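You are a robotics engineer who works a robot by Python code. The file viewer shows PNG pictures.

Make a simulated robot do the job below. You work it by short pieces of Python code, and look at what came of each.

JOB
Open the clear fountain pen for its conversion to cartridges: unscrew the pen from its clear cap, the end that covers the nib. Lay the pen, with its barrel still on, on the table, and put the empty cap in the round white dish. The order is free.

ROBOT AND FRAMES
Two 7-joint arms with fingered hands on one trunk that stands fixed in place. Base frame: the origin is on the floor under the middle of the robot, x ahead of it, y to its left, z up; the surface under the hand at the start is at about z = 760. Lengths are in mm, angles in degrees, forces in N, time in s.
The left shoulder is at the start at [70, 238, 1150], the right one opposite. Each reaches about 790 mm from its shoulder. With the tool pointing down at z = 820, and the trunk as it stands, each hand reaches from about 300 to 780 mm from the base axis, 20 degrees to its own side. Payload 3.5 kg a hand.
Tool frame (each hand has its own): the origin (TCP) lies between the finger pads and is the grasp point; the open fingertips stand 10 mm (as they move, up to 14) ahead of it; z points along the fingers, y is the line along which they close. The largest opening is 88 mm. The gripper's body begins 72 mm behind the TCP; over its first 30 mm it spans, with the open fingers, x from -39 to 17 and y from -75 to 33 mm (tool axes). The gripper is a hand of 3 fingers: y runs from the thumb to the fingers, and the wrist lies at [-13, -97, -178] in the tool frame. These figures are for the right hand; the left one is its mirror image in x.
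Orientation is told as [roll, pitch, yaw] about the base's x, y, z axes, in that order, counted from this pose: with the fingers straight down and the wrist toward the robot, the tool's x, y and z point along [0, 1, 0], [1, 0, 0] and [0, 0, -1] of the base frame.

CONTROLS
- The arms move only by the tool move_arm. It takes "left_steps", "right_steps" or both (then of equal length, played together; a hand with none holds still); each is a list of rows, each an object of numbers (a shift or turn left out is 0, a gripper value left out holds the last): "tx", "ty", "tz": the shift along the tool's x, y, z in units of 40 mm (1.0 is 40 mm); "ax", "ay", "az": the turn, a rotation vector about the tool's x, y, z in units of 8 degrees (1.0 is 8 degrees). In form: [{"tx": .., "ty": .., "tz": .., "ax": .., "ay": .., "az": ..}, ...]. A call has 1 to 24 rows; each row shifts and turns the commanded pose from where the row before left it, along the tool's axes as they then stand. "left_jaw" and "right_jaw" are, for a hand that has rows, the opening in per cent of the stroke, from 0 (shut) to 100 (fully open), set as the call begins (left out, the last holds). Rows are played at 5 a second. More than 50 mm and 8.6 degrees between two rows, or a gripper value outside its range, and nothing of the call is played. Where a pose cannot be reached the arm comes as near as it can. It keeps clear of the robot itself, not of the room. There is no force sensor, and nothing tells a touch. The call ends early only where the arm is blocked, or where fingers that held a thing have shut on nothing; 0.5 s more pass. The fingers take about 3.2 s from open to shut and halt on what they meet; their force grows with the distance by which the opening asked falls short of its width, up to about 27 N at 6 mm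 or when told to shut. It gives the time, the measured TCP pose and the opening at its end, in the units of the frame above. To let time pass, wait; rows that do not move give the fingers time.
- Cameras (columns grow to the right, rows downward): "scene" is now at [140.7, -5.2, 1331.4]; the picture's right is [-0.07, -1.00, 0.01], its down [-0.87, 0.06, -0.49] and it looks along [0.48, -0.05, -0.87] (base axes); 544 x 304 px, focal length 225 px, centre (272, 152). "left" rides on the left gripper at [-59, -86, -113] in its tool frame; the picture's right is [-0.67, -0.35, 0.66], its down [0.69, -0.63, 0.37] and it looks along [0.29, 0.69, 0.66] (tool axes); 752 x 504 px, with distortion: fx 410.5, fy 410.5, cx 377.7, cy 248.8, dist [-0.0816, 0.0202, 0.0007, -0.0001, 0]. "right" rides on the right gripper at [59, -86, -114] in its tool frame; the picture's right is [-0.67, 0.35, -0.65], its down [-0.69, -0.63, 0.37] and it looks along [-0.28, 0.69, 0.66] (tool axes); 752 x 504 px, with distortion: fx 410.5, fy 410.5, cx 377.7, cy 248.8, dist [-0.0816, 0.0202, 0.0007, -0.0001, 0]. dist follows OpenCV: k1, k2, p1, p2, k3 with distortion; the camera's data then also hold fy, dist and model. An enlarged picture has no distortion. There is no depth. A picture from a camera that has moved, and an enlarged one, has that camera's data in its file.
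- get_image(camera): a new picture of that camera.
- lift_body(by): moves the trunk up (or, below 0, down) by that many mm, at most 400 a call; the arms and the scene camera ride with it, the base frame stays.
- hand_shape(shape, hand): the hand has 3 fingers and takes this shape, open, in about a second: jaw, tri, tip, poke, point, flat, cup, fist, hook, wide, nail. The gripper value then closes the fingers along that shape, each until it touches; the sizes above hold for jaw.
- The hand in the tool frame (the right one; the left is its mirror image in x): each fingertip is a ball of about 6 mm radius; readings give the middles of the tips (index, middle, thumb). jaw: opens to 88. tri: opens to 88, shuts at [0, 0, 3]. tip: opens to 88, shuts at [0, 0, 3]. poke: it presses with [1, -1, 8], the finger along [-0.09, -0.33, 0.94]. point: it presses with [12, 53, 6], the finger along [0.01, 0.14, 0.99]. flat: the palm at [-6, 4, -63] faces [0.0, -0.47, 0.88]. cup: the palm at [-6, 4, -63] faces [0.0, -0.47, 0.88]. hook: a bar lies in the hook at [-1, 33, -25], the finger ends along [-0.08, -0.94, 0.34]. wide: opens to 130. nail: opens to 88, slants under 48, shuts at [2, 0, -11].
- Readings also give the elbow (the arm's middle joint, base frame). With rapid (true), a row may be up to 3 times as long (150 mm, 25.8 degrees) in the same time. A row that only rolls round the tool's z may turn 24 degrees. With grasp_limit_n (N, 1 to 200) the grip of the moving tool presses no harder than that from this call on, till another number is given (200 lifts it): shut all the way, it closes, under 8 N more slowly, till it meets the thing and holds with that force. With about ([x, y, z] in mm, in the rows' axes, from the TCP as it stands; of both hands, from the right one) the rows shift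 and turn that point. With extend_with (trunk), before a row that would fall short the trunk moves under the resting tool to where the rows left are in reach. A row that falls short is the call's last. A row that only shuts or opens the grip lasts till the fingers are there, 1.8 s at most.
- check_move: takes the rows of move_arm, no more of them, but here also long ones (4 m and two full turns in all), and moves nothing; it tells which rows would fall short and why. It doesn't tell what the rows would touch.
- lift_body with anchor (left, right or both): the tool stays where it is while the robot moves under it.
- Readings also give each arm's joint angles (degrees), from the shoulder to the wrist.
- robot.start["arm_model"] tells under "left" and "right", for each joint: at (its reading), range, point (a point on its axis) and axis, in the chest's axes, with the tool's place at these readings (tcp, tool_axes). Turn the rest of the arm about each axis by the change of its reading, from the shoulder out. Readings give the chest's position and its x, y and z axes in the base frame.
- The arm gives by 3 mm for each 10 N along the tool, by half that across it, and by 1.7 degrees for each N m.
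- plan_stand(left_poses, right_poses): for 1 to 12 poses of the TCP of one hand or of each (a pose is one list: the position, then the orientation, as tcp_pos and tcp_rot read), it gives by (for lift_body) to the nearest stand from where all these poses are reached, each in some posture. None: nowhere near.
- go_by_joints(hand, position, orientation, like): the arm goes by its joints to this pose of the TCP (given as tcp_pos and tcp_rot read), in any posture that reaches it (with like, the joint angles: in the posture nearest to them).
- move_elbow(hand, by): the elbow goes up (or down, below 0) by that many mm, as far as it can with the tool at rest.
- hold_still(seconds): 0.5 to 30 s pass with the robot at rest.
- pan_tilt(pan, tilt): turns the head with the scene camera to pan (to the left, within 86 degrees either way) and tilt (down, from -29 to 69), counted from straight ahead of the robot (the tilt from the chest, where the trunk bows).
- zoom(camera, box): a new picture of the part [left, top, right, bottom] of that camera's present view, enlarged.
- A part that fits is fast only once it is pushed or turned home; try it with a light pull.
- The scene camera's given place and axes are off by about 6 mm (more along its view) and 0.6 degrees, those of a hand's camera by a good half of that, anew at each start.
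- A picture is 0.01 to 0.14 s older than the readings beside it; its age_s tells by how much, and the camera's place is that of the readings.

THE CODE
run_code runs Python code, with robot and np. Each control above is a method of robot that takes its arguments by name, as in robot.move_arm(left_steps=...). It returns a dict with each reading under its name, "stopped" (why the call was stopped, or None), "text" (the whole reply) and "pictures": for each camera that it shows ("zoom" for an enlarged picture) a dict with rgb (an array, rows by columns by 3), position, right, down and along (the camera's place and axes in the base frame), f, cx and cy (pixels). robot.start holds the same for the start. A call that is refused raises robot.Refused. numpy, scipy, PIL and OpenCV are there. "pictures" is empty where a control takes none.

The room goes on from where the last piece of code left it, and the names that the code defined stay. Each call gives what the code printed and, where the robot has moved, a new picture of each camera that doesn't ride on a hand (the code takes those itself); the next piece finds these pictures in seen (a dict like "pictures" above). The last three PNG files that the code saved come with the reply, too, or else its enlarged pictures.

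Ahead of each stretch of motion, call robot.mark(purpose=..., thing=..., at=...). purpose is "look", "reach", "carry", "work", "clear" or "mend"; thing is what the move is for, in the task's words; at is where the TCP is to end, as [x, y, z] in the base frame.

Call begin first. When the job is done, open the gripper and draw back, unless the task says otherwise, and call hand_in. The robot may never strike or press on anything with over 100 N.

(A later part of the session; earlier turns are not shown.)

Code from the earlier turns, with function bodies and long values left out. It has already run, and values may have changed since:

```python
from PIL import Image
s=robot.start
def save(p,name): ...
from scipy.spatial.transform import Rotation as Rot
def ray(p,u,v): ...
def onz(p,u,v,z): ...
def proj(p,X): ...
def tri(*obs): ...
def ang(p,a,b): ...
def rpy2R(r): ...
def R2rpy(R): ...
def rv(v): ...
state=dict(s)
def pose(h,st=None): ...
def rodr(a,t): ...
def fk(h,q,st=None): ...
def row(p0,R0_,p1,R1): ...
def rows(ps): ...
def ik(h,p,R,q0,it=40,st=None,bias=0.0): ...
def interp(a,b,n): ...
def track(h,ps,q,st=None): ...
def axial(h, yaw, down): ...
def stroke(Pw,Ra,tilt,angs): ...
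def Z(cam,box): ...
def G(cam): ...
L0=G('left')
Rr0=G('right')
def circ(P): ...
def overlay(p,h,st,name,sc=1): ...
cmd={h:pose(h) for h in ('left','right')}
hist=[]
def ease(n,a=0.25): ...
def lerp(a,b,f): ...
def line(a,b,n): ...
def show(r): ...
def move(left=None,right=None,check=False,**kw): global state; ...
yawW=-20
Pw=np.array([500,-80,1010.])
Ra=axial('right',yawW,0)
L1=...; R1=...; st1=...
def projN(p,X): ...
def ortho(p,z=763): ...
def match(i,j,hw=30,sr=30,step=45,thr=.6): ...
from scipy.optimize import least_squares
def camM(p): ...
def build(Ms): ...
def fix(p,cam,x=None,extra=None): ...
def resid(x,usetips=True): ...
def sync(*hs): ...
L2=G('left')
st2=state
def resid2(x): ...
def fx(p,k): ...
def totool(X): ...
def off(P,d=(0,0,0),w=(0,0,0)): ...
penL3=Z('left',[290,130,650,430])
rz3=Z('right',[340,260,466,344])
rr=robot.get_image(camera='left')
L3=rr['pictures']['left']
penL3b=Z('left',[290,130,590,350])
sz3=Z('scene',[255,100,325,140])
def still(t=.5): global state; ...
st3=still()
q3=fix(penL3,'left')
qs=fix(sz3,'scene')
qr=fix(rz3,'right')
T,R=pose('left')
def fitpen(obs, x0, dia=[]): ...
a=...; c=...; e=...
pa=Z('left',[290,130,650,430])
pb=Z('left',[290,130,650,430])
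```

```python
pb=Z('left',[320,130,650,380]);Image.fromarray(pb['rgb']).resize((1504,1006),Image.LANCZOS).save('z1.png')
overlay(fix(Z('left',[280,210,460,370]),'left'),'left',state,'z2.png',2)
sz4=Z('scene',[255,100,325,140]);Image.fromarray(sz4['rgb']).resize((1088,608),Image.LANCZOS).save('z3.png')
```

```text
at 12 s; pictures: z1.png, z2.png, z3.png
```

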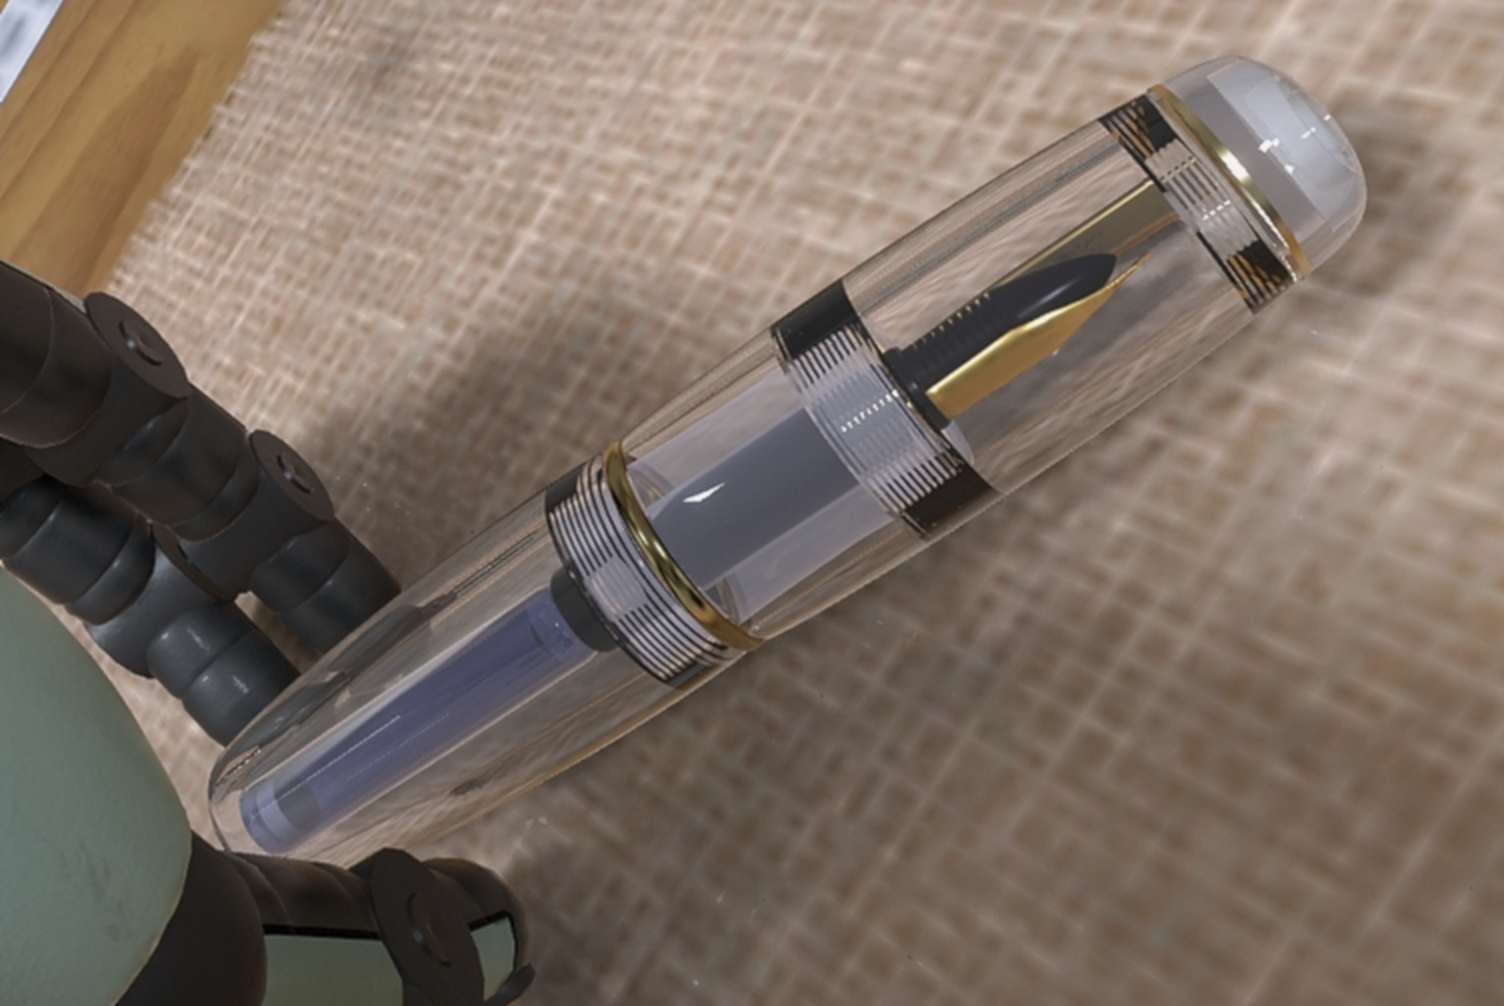

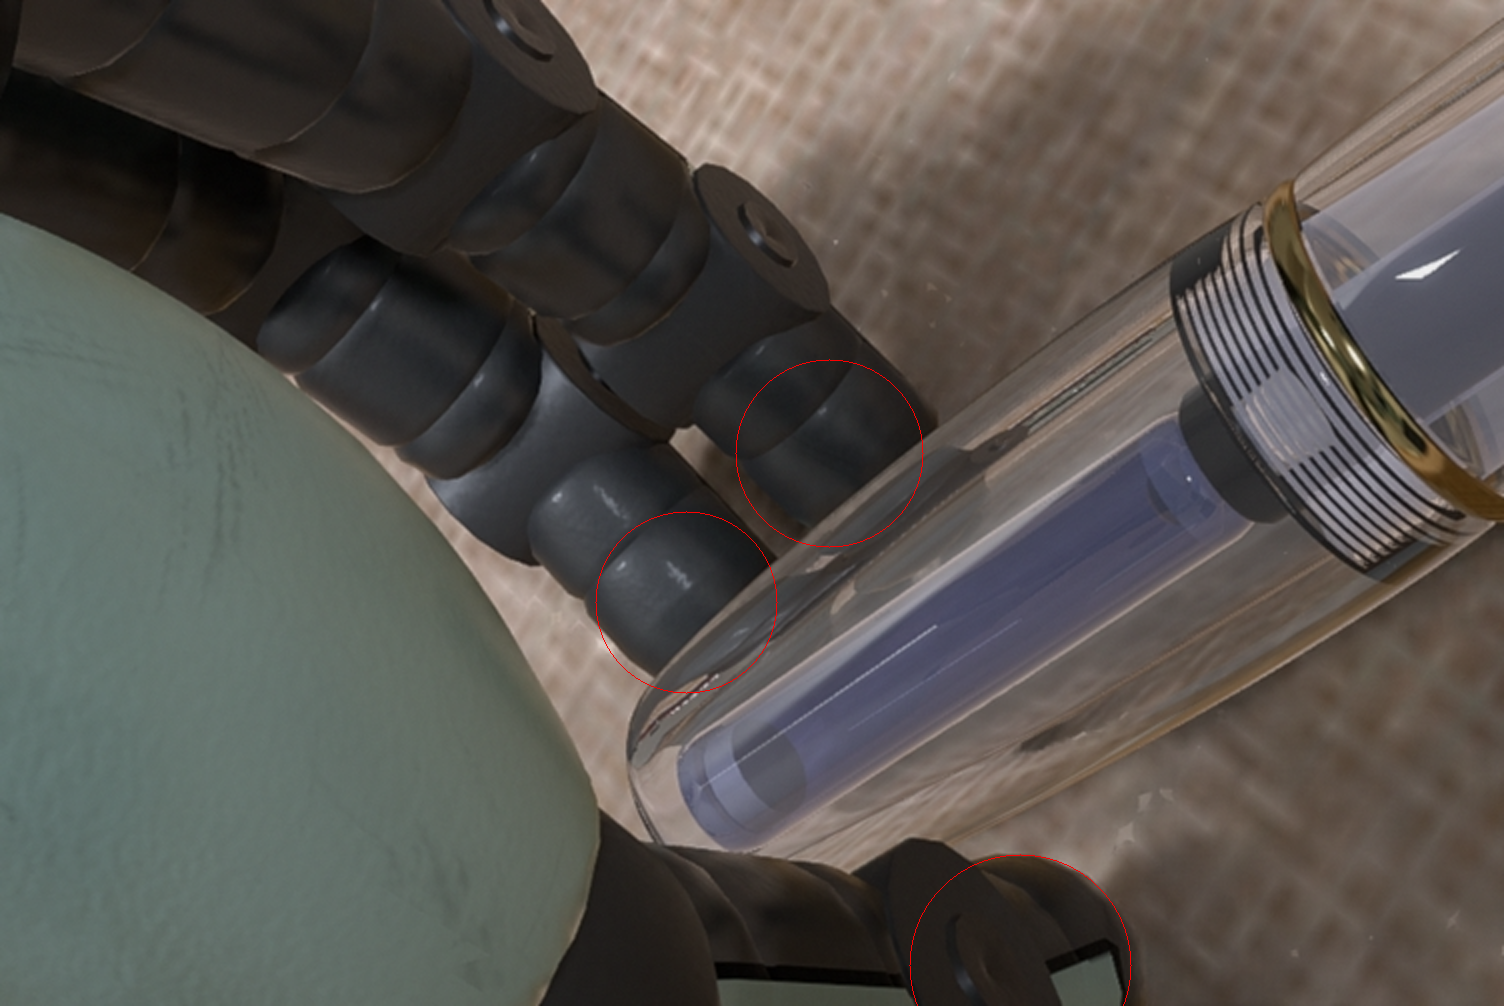

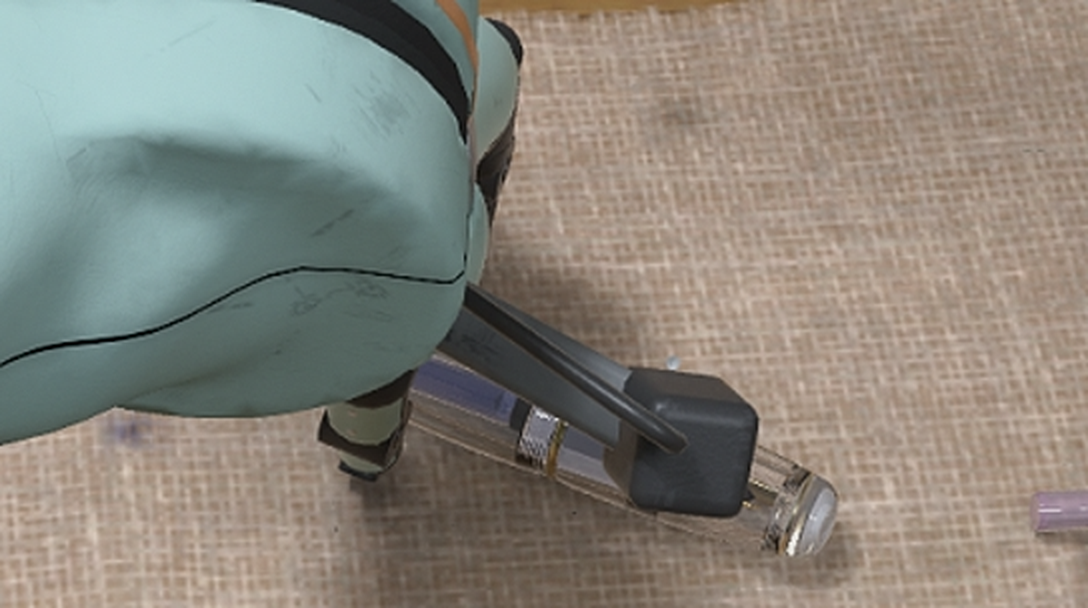

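```python
q=fix(pb,'left');qs=fix(sz4,'scene');T,R=pose('left')
for n,u,us in (('cart',(262,822),None),('ring',(687,543),(555,448)),('capring',(1229,181),(800,514))):
    X=onz(q,u[0]/2,u[1]/2,772.3);print(n,X,R.T@(X-T), tri((q,u[0]/2,u[1]/2),(qs,us[0]/2,us[1]/2)) if us else '')
print('ring dia',ang(q,(615/2,441/2),(760/2,645/2))*np.linalg.norm(onz(q,687/2,543/2,772.3)-q['position']))
print('thr dia',ang(q,(841/2,279/2),(999/2,494/2))*np.linalg.norm(onz(q,920/2,386/2,772.3)-q['position']), R.T@(onz(q,920/2,386/2,772.3)-T))
print('capring dia',ang(q,(1152/2,85/2),(1306/2,278/2))*np.linalg.norm(onz(q,1229/2,181/2,772.3)-q['position']))
```

```text
cart [555.58 -59.44 772.3 ] [12.08  2.12  0.68] 
ring [ 530.97 -103.45  772.3 ] [-37.5   -7.09   0.75] (array([ 537.94, -103.61,  759.56]), [1.86, 1.86])
capring [ 507.93 -145.54  772.3 ] [-84.75 -15.41   0.82] (array([ 510.8 , -147.89,  767.75]), [0.55, 0.55])
ring dia 20.81783108956314
thr dia 20.70212381897907 [-59.69 -10.89   0.79]
capring dia 17.548227182102345
at 12 s; pictures: none, as the robot has not moved
```

```python
sync('left')
Lg3=off(cmd['left'],(-19.3,-3.8,-2.3),(0,0,10.2))
robot.mark(purpose='mend',thing='barrel of the clear fountain pen, gripped anew',at=[float(v) for v in Lg3[0]])
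r=move(line(cmd['left'],Lg3,4),left_jaw=38)
pb=Z('left',[290,130,650,430]);overlay(fix(pb,'left'),'left',state,'z1.png',2)
```

```text
t 13.2 stopped None
left [541.9 -86.6 775.7] [-0.2, -0.5, -28.8] open 30.6 [[-5.1, 21.9, 3.6], [10.6, 22.6, 4.0], [-0.2, -24.2, 3.1]] q [66.3, 13.9, -67.3, 72.2, 49.4, -66.7, 66.9] | err(tool) [ 1.54  1.42 -0.37] [-0.38 -0.12 -0.1 ]
right [ 448.3 -219.2 1011.6] [89.9, 40.0, -20.0] open 45.1 [[4.7, 29.2, 2.2], [-9.4, 29.5, 3.8], [-0.7, -30.2, 2.4]] q [8.2, 90.0, -16.9, 132.8, 52.0, -14.1, 158.7] | err(tool) [ 0.6  -1.77  1.51] [ 0.  -0.1 -0. ]
chest [15.7, -1.2, 1147.8]
["left joints allow a turn about the tool's z of: [70.0, -70.0]"]
at 13 s; pictures: scene, z1.png
```

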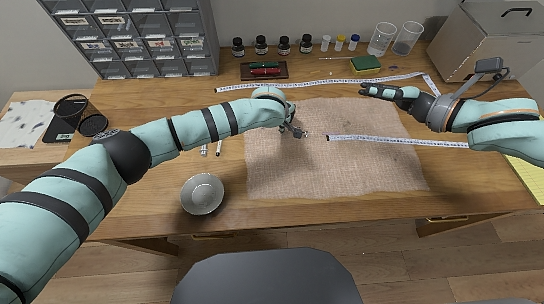

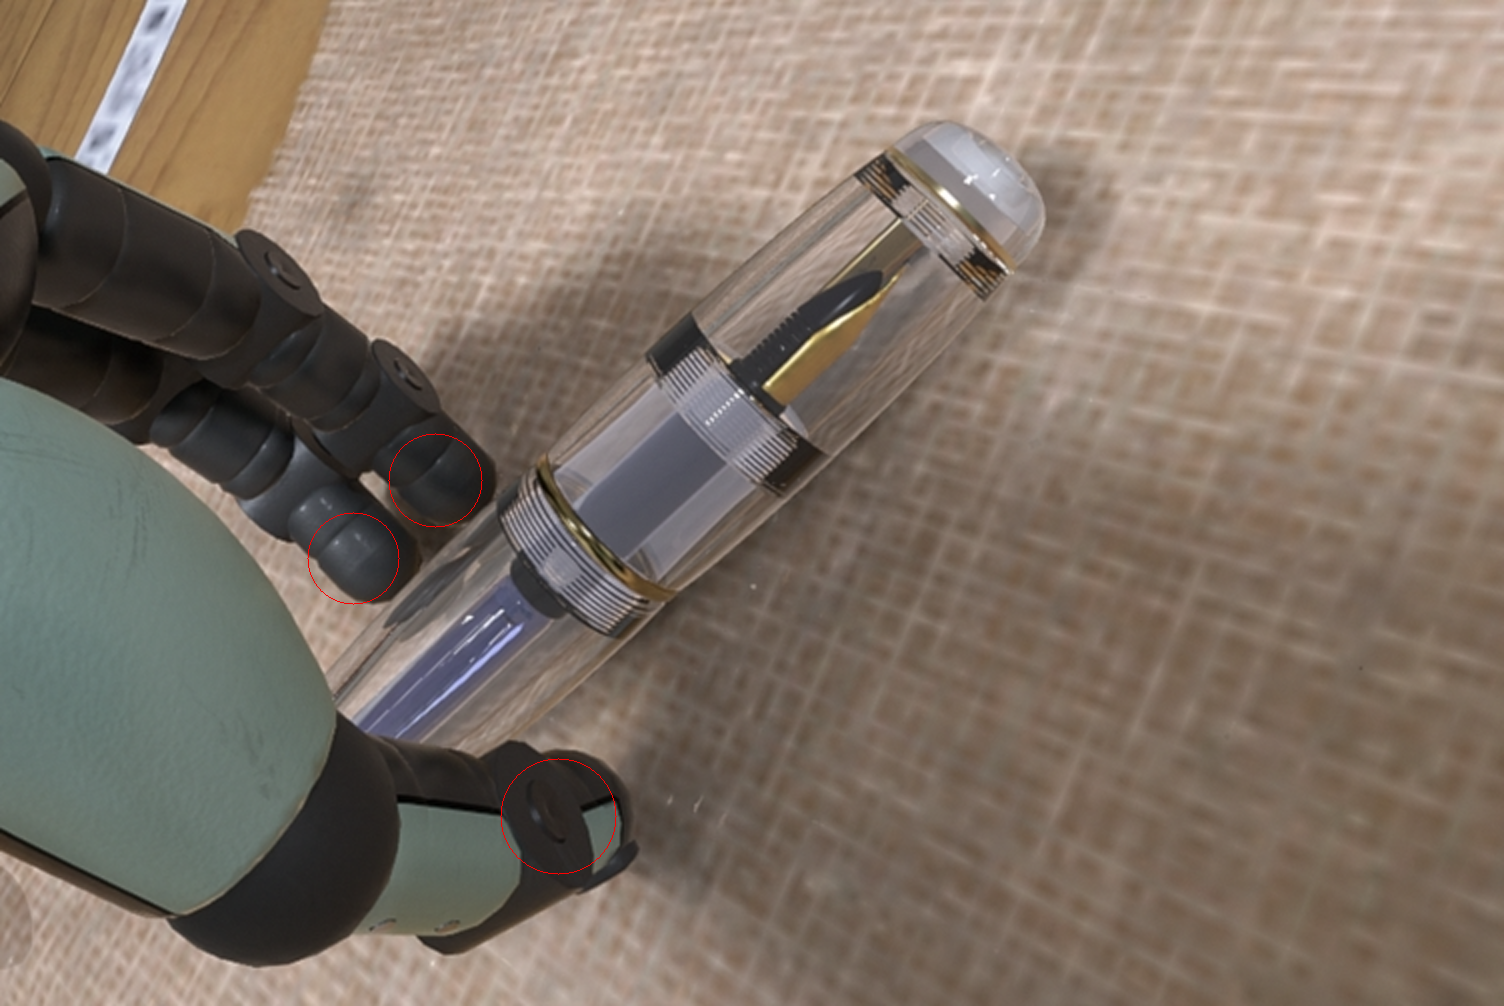

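```python
q=fix(pb,'left');T,R=pose('left')
for n,u in (('ring',(608,528)),('capring',(951,212))):
    X=onz(q,u[0]/2,u[1]/2,772.3);print(n,X,R.T@(X-T))
sync('left')
r=move([cmd['left']]*4,left_jaw=0,grasp_limit_n=6)
pc=Z('left',[290,130,650,430]);overlay(fix(pc,'left'),'left',state,'z1.png',1)
still(1.0)
pd=Z('left',[290,130,650,430]);overlay(fix(pd,'left'),'left',state,'z2.png',2)
```

```text
ring [ 530.29 -104.33  772.3 ] [-21.11  -1.66   3.46]
capring [ 507.2  -146.22  772.3 ] [-68.95  -1.72   3.63]
t 14.8 stopped None
left [542.  -86.6 775.8] [-0.2, -0.5, -28.8] open 15.6 [[-5.2, 13.1, 3.8], [9.5, 13.2, 3.9], [-0.4, -16.0, 3.1]] q [66.3, 13.9, -67.3, 72.2, 49.4, -66.7, 66.9] | err(tool) [ 0.05  0.09 -0.1 ] [0. 0. 0.]
right [ 448.3 -219.2 1011.7] [89.9, 40.0, -20.0] open 45.1 [[4.7, 29.2, 2.2], [-9.4, 29.5, 3.8], [-0.7, -30.2, 2.4]] q [8.2, 90.0, -16.9, 132.8, 52.0, -14.1, 158.7] | err(tool) [ 0.68 -1.84  1.51] [ 0.  -0.1 -0. ]
chest [15.7, -1.2, 1147.8]
["left joints allow a turn about the tool's z of: [70.0, -70.0]"]
t 15.8 stopped None
left [542.  -86.6 775.8] [-0.2, -0.5, -28.8] open 15.6 [[-5.2, 13.1, 3.8], [9.5, 13.2, 3.9], [-0.4, -16.0, 3.1]] q [66.3, 13.9, -67.3, 72.2, 49.4, -66.7, 66.9] | err(tool) [ 0.05  0.09 -0.1 ] [0. 0. 0.]
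right [ 448.3 -219.2 1011.7] [89.9, 40.0, -20.0] open 45.1 [[4.7, 29.2, 2.2], [-9.4, 29.5, 3.8], [-0.7, -30.2, 2.4]] q [8.2, 90.0, -16.9, 132.8, 52.0, -14.1, 158.7] | err(tool) [ 0.68 -1.84  1.51] [ 0.  -0.1 -0. ]
chest [15.7, -1.2, 1147.8]
[]
at 16 s; pictures: scene, z1.png, z2.png
```

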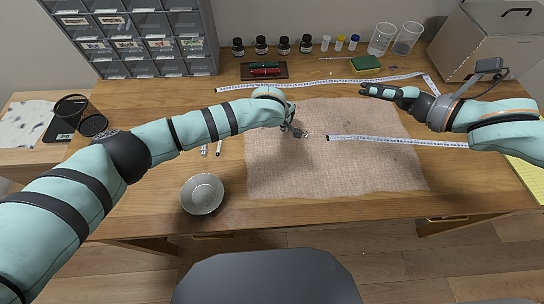

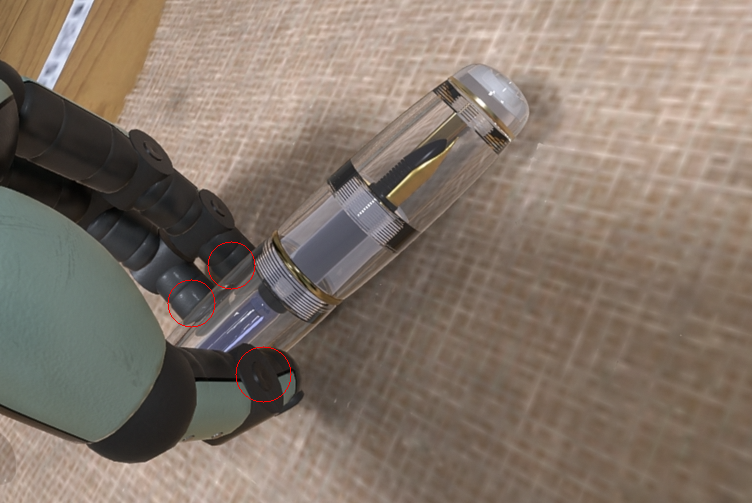

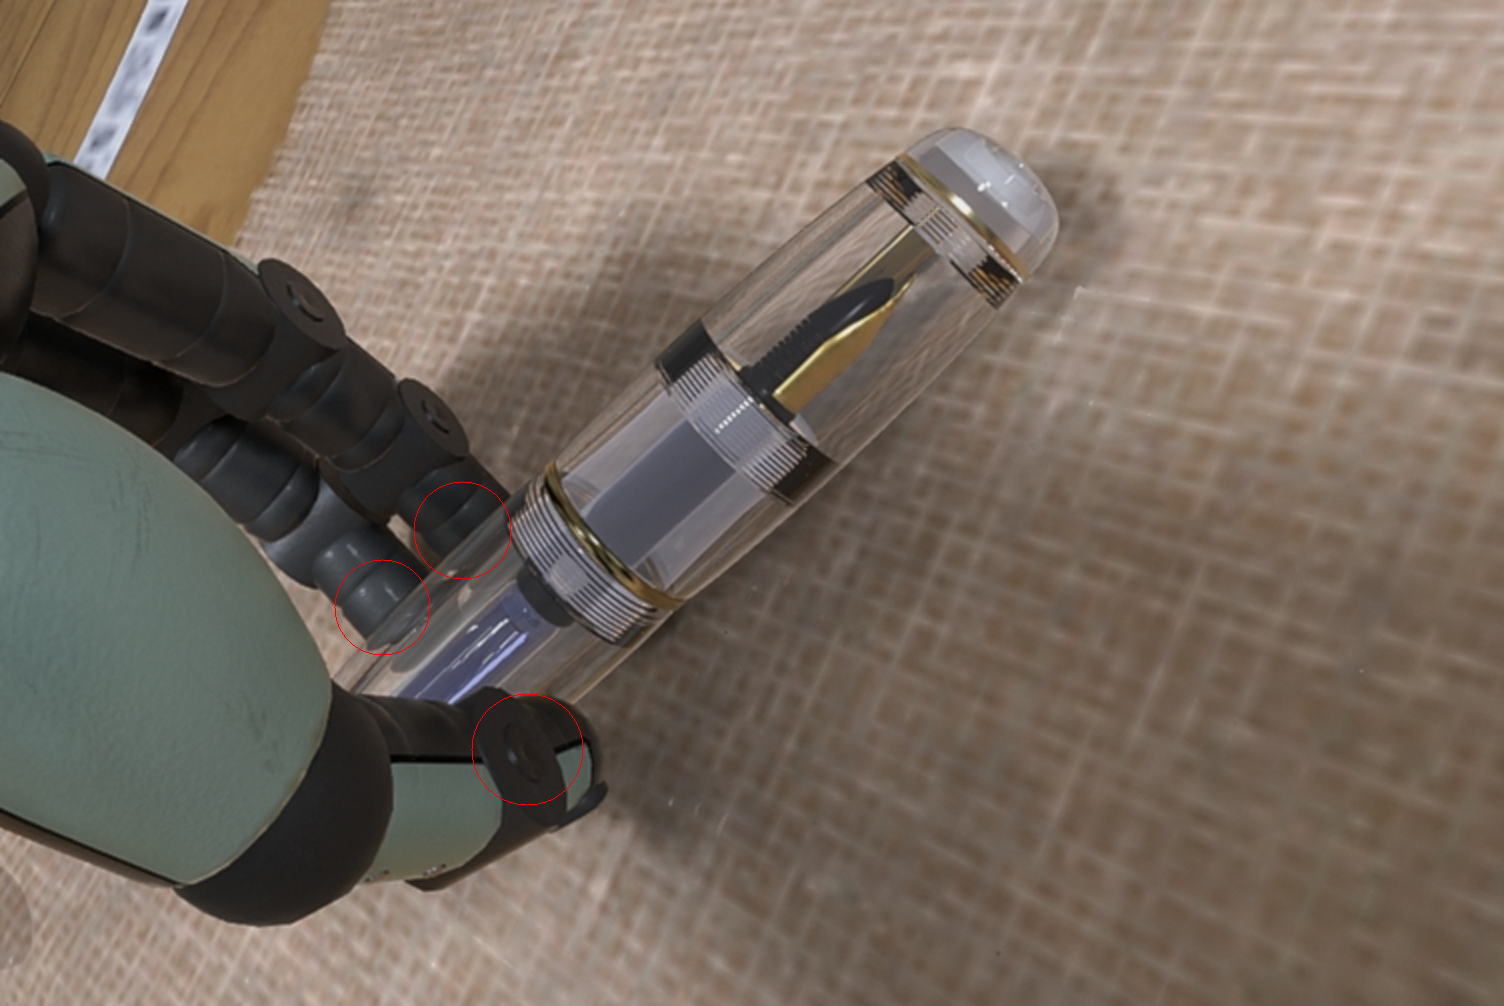

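```python
r=move([cmd['left']]*2,left_jaw=0,grasp_limit_n=11)
pe=Z('left',[290,130,650,430]);overlay(fix(pe,'left'),'left',state,'z2.png',2)
```

```text
t 16.3 stopped None
left [542.  -86.6 775.9] [-0.2, -0.5, -28.8] open 15.5 [[-5.5, 13.2, 3.1], [8.6, 13.6, 2.6], [-0.3, -15.6, 1.9]] q [66.3, 13.9, -67.3, 72.2, 49.4, -66.7, 66.9] | err(tool) [ 0.05  0.09 -0.2 ] [0. 0. 0.]
right [ 448.3 -219.2 1011.7] [89.9, 40.0, -20.0] open 45.1 [[4.7, 29.2, 2.2], [-9.4, 29.5, 3.8], [-0.7, -30.2, 2.4]] q [8.2, 90.0, -16.9, 132.8, 52.0, -14.1, 158.7] | err(tool) [ 0.68 -1.84  1.51] [ 0.  -0.1 -0. ]
chest [15.7, -1.2, 1147.8]
["left joints allow a turn about the tool's z of: [70.0, -70.0]"]
at 16 s; pictures: scene, z2.png
```

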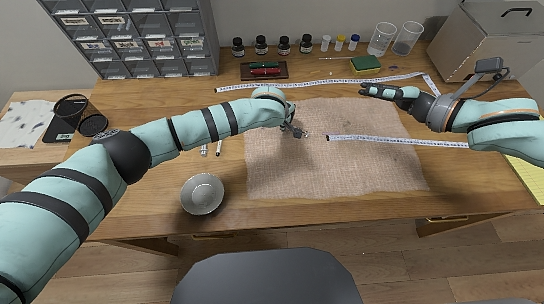

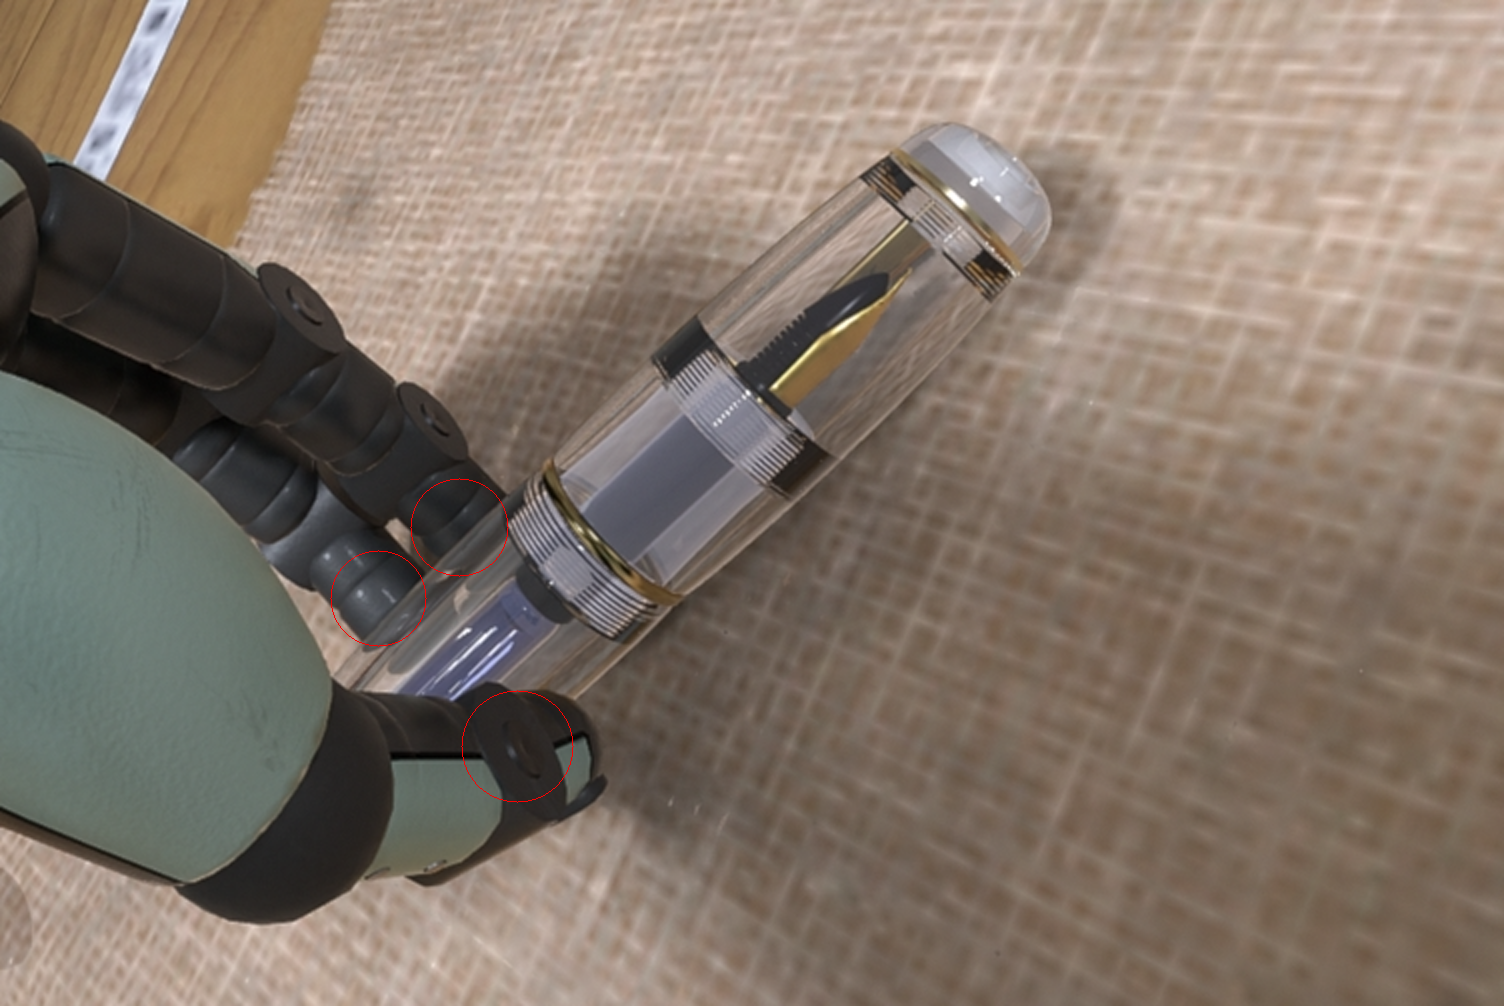

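```python
beta=70
RLw=rpy2R([0,-beta,yawW]);print(RLw)
Lw=(Pw+Ra[:,2]*41-RLw@np.array([0,-2,3.4]),RLw)
sync()
Lup=(cmd['left'][0]+[0,0,30],cmd['left'][1])
o=track('left',interp(Lup,Lw,12),state['left_joint angles']);print(o[-1],fk('left',o[-1][0])[2])
S2=stroke(Pw,Ra,0,range(40,-380,-30))
r=robot.check_move(left_steps=rows([cmd['left'],Lup,Lw]+[Lw]*len(S2)),right_steps=rows([cmd['right']]*3+S2));print(r['text'])
robot.mark(purpose='carry',thing='clear fountain pen, up to the right hand',at=[float(v) for v in Lw[0]])
r=move(line(cmd['left'],Lup,4))
pe=Z('left',[290,130,650,430]);overlay(fix(pe,'left'),'left',state,'z2.png',2)
```

```text
[[ 0.34  0.32  0.88]
 [ 0.94 -0.12 -0.32]
 [ 0.    0.94 -0.34]]
(array([ 47.62,  26.87, -61.64, 114.6 , -34.71, -71.69, 105.05]), np.float64(4.593615978826521e-06)) [[  51.86  171.21 1143.78]
 [  67.3   236.67 1148.02]
 [ 125.09  269.04 1086.61]
 [ 272.02  318.57  940.95]
 [ 304.77  228.43  941.55]
 [ 327.82   39.83  982.76]
 [ 377.27   21.9   998.86]]
right hand would fall short: row 16 (row 16: joint 5 at its end (1 is at the shoulder); short by 1.0 mm and 21.0 degrees; another posture of the arm reaches the last pose; with extend_with the robot looks for a place from which the rows are in reach)
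left fingertips at the last pose, as now bent (base frame): [[517.0, -48.0, 1023.0], [522.0, -35.0, 1023.0], [509.0, -39.0, 996.0]]
right fingertips at the last pose, as now bent (base frame): [[528.0, -89.0, 1010.0], [526.0, -88.0, 997.0], [472.0, -69.0, 1015.0]]
t 17.6 stopped None
left [542.2 -86.6 806.4] [-0.2, -0.5, -28.8] open 15.6 [[-5.5, 13.2, 3.1], [8.6, 13.6, 2.6], [-0.3, -15.6, 1.9]] q [68.0, 15.5, -65.2, 76.2, 52.9, -71.8, 68.2] | err(tool) [ 0.09  0.18 -0.5 ] [0. 0. 0.]
right [ 448.3 -219.2 1011.7] [89.9, 40.0, -20.0] open 45.1 [[4.7, 29.2, 2.2], [-9.4, 29.5, 3.8], [-0.7, -30.2, 2.4]] q [8.2, 90.0, -16.9, 132.8, 51.9, -14.1, 158.7] | err(tool) [0. 0. 0.] [0. 0. 0.]
chest [15.7, -1.2, 1147.8]
["left joints allow a turn about the tool's z of: [80.0, -70.0]"]
at 18 s; pictures: scene, z2.png
```

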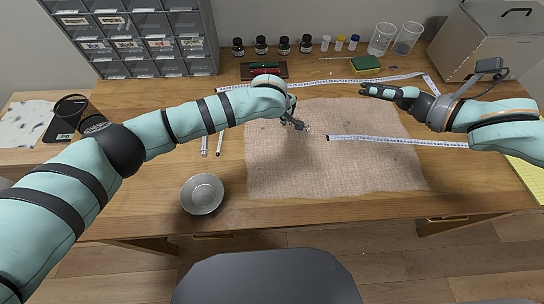

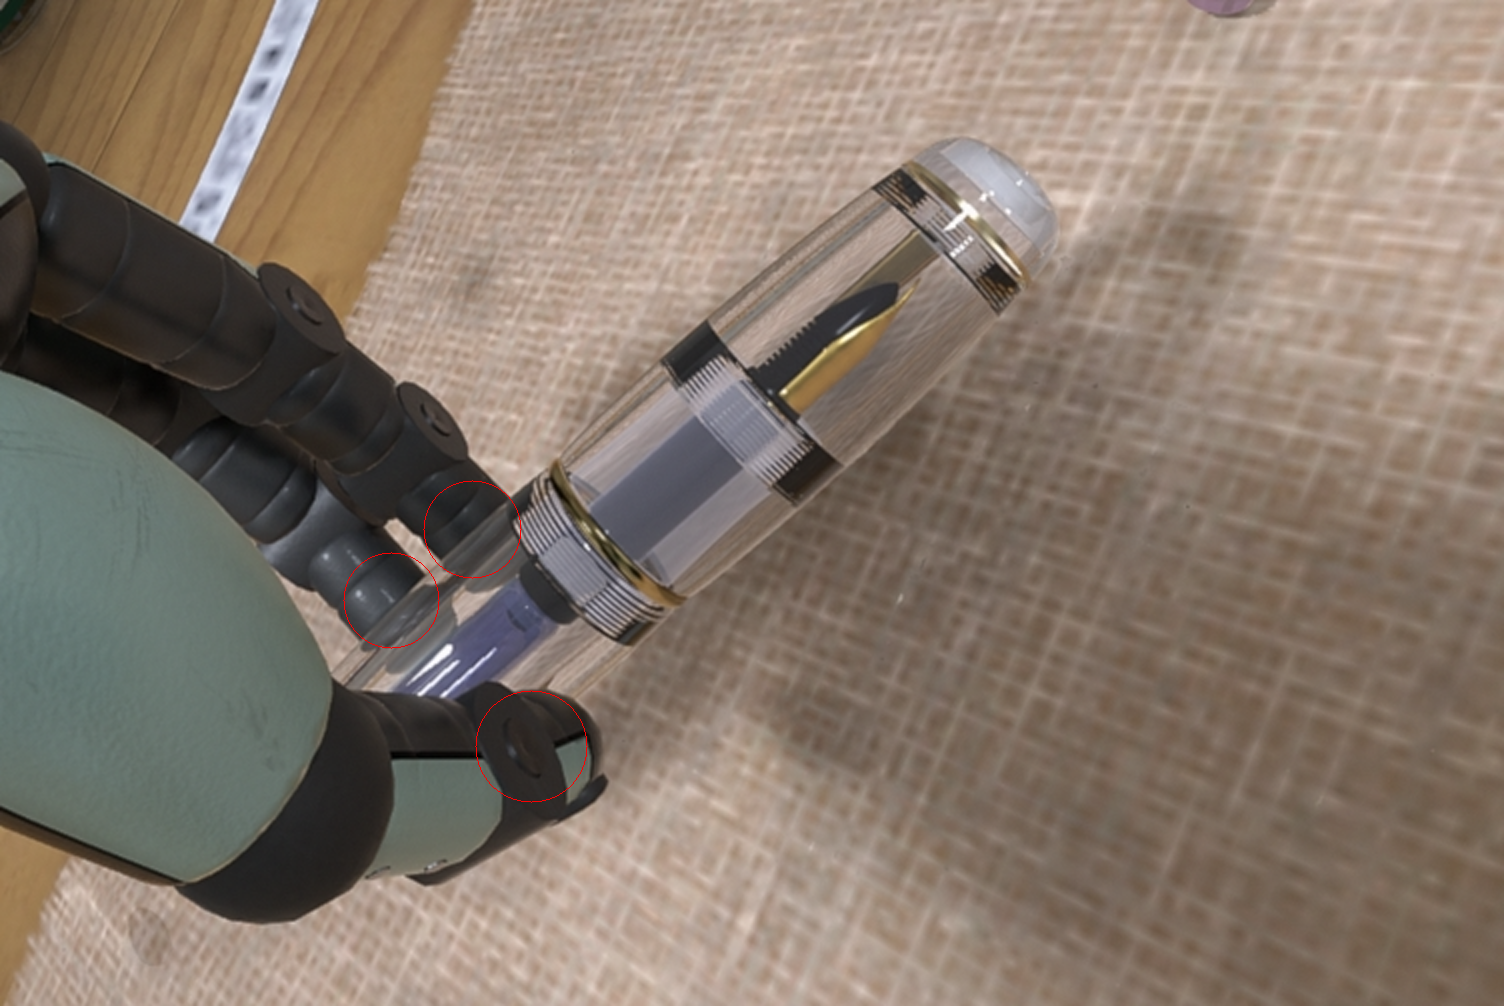

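```python
for h,p,st in [('left',L0,s),('left',L1,st1),('left',L2,st2),('left',L3,st3),('left',pb,hist[-4]),('left',pe,state),('right',Rr0,s),('right',R1,st1)]:
    T,R=pose(h,st);print(h,R.T@(p['position']-T),np.degrees(Rot.from_matrix(R.T@camM(p)).as_rotvec()))
sync()
Rnear=(Pw-Ra[:,2]*80,Ra@rv([0,0,40]))
Lp=line(cmd['left'],Lw,15);Rp=[cmd['right']]*6+line(cmd['right'],Rnear,9)
if move(Lp,Rp,check=True):
    r=move(Lp,Rp);st5=state
    pl5=Z('left',[290,30,740,430]);overlay(fix(pl5,'left'),'left',state,'z1.png',2)
    R5=G('right');overlay(fix(R5,'right'),'right',state,'z2.png',2)
    u=proj(G('scene'),Pw);ps5=Z('scene',[u[0]-55,u[1]-31,u[0]+55,u[1]+31]);overlay(fix(ps5,'scene'),'right',state,'z3.png',2)
```

```text
left [ -57.95  -86.7  -115.15] [ -41.63  -46.9  -130.78]
left [ -60.07  -85.88 -114.47] [ -41.55  -46.68 -130.92]
left [ -58.3   -85.27 -113.5 ] [ -41.54  -46.82 -130.71]
left [ -58.53  -85.42 -114.05] [ -41.44  -46.63 -130.91]
left [ -59.47  -86.13 -112.75] [ -41.48  -46.8  -130.74]
left [ -59.25  -86.12 -114.75] [ -41.5   -46.78 -130.74]
right [  59.5   -85.3  -115.35] [-41.46  46.62 130.82]
right [  59.44  -85.74 -115.31] [-41.59  46.76 130.87]
left_steps 15 max mm 17.389298899027764 max deg 5.691141873352712
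right_steps 15 max mm 9.286760807314423 max deg 0.013554216867469486
every row is in reach
left fingertips at the last pose, as now bent (base frame): [[517.0, -48.0, 1023.0], [522.0, -35.0, 1023.0], [508.0, -39.0, 996.0]]
right fingertips at the last pose, as now bent (base frame): [[497.0, -162.0, 996.0], [488.0, -159.0, 985.0], [450.0, -146.0, 1029.0]]
t 20.9 stopped None
left [ 511.8  -40.8 1011.2] [0.1, -69.7, -20.1] open 14.6 [[-5.5, 13.2, 3.1], [10.7, 13.1, 4.3], [-0.3, -15.6, 1.9]] q [49.5, 27.7, -63.5, 115.0, -32.8, -74.3, 106.7] | err(tool) [-0.13 -1.67  0.81] [0.3  0.01 0.03]
right [ 471.2 -154.6 1008.7] [89.8, 40.0, -19.9] open 45.1 [[4.7, 29.2, 2.2], [-9.4, 29.5, 3.8], [-0.7, -30.2, 2.4]] q [20.7, 65.8, -19.6, 132.8, 57.9, -42.1, 157.0] | err(tool) [-1.99 -0.35  0.05] [ 0.08 -0.26 -0.  ]
chest [16.0, -1.0, 1148.2]
["left joints allow a turn about the tool's z of: [160.0, -60.0]", "right joints allow a turn about the tool's z of: [90.0, -360.0]"]
at 21 s; pictures: scene, z1.png, z2.png, z3.png
```

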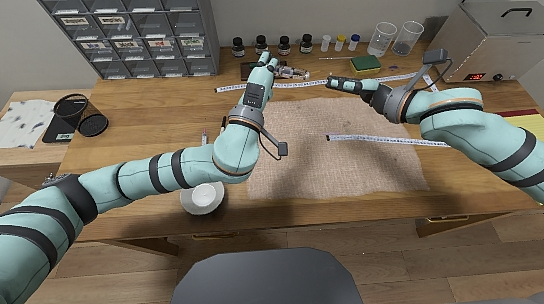

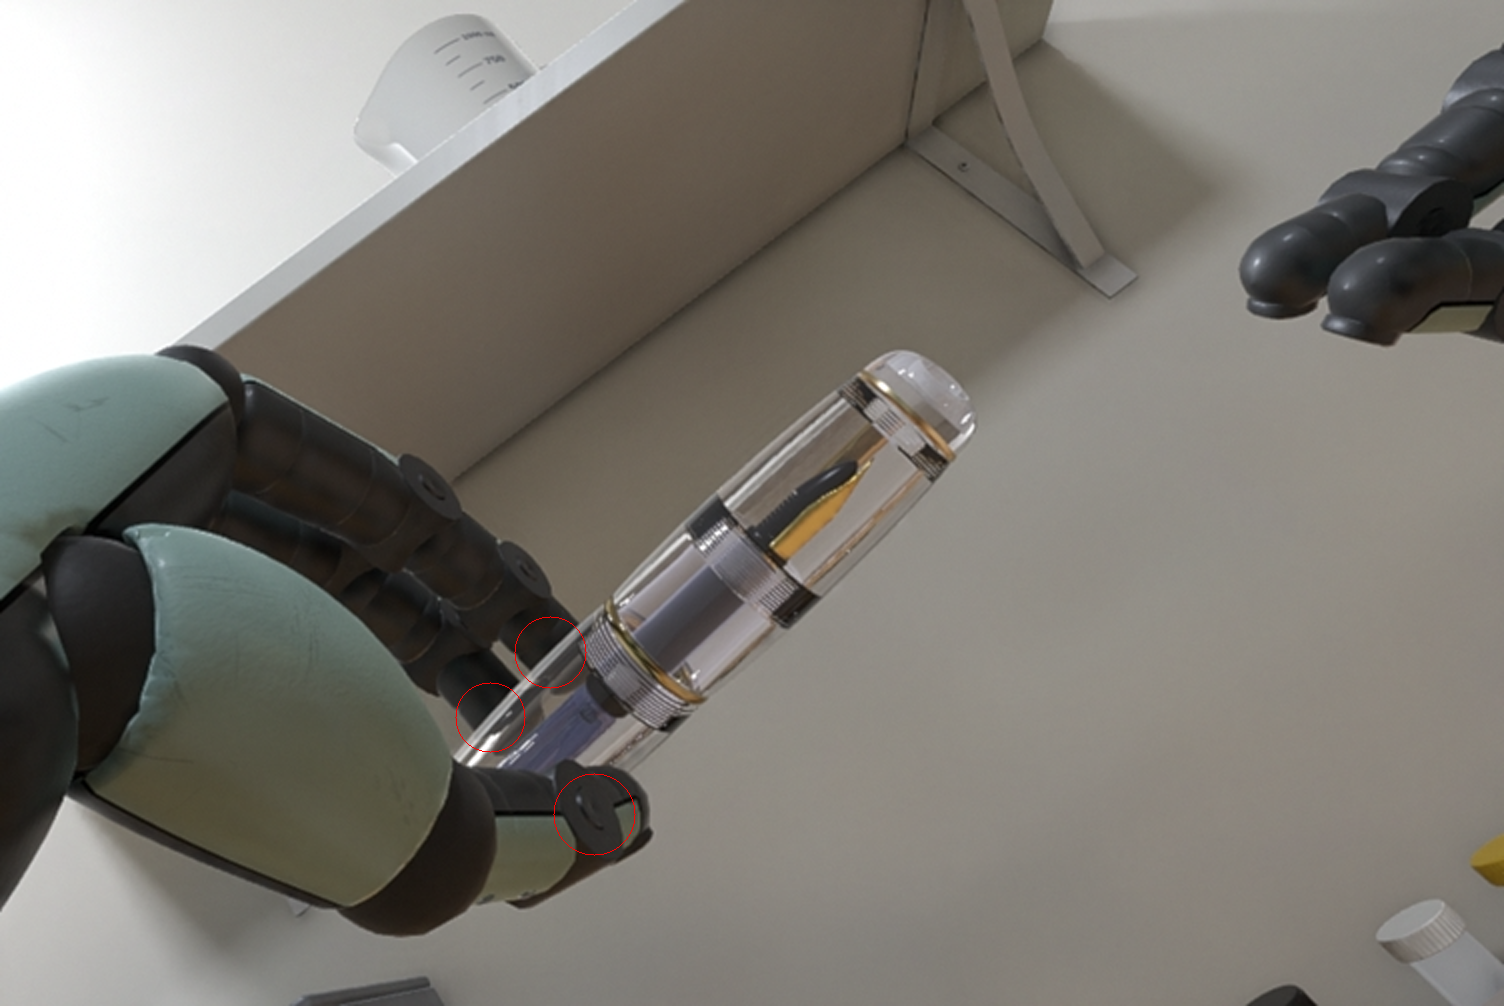

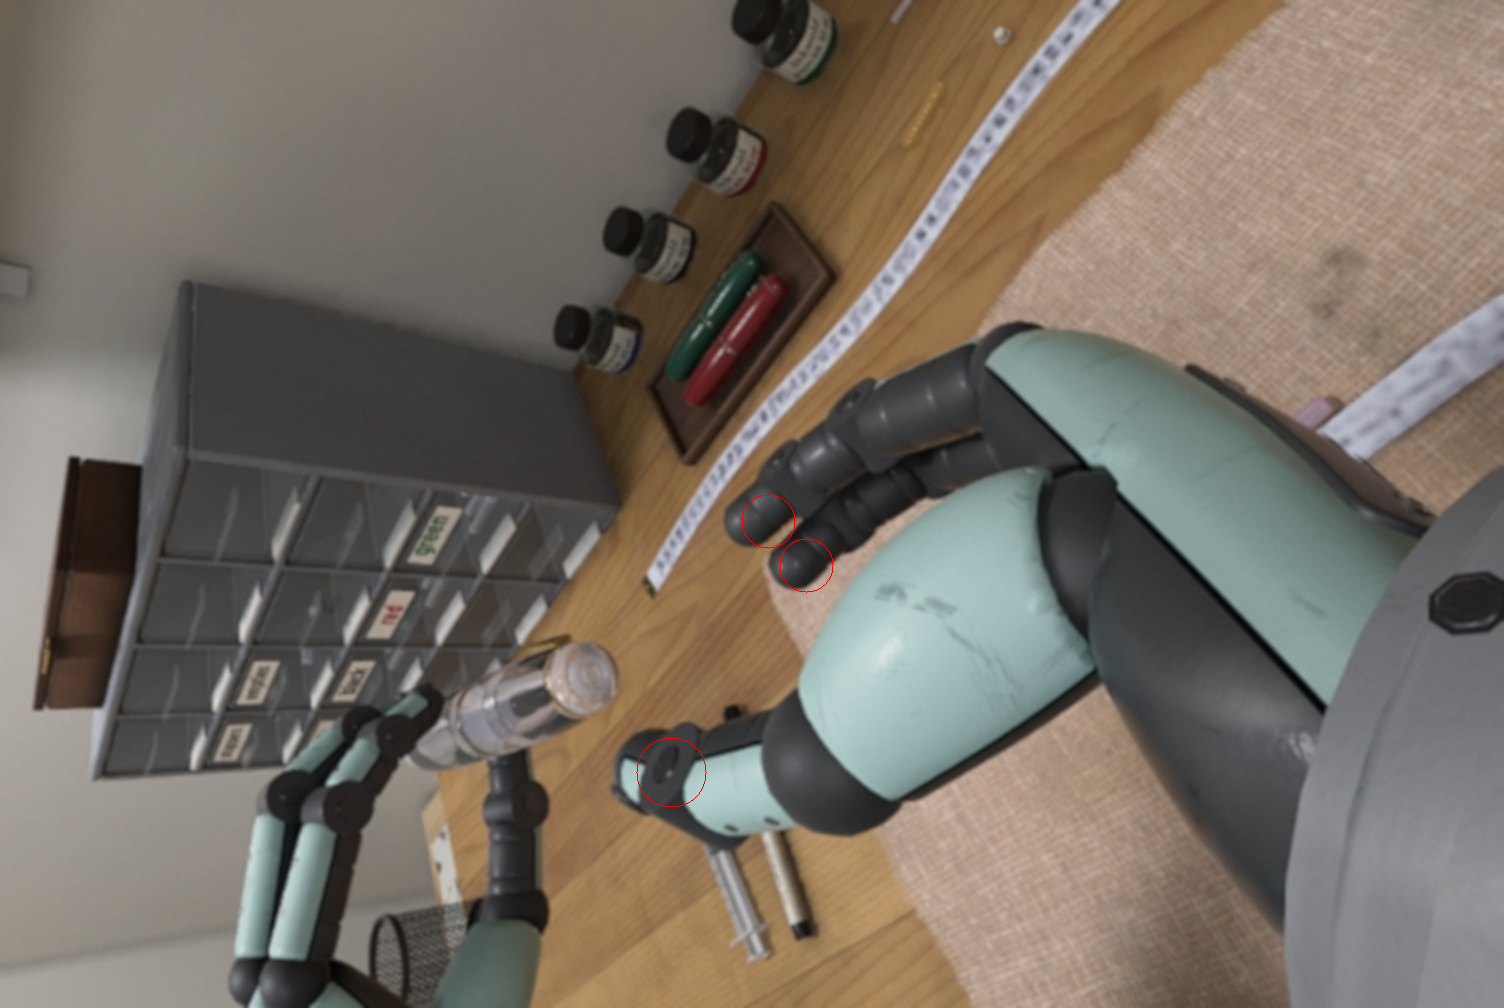

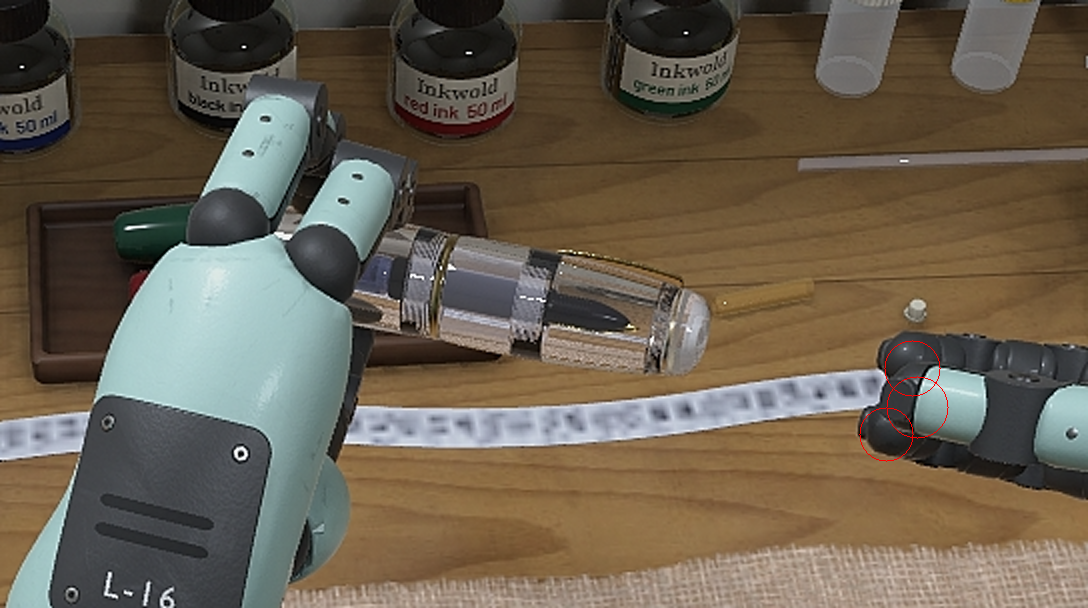

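```python
def big(p,name,sc=2):
    im=Image.fromarray(np.array(p['rgb']).astype(np.uint8));im.resize((im.width*sc,im.height*sc),Image.LANCZOS).save(name)
pr5=Z('right',[190,240,430,400]);big(pr5,'z1.png')
pl5b=Z('left',[370,60,752,320]);big(pl5b,'z2.png')
for h,p in (('left',pl5b),('right',pr5)):
    T,R=pose(h);print(h,R.T@(p['position']-T))
```

```text
left [ -59.19  -84.52 -113.02]
right [  61.72  -87.3  -114.09]
at 21 s; pictures: z1.png, z2.png
```

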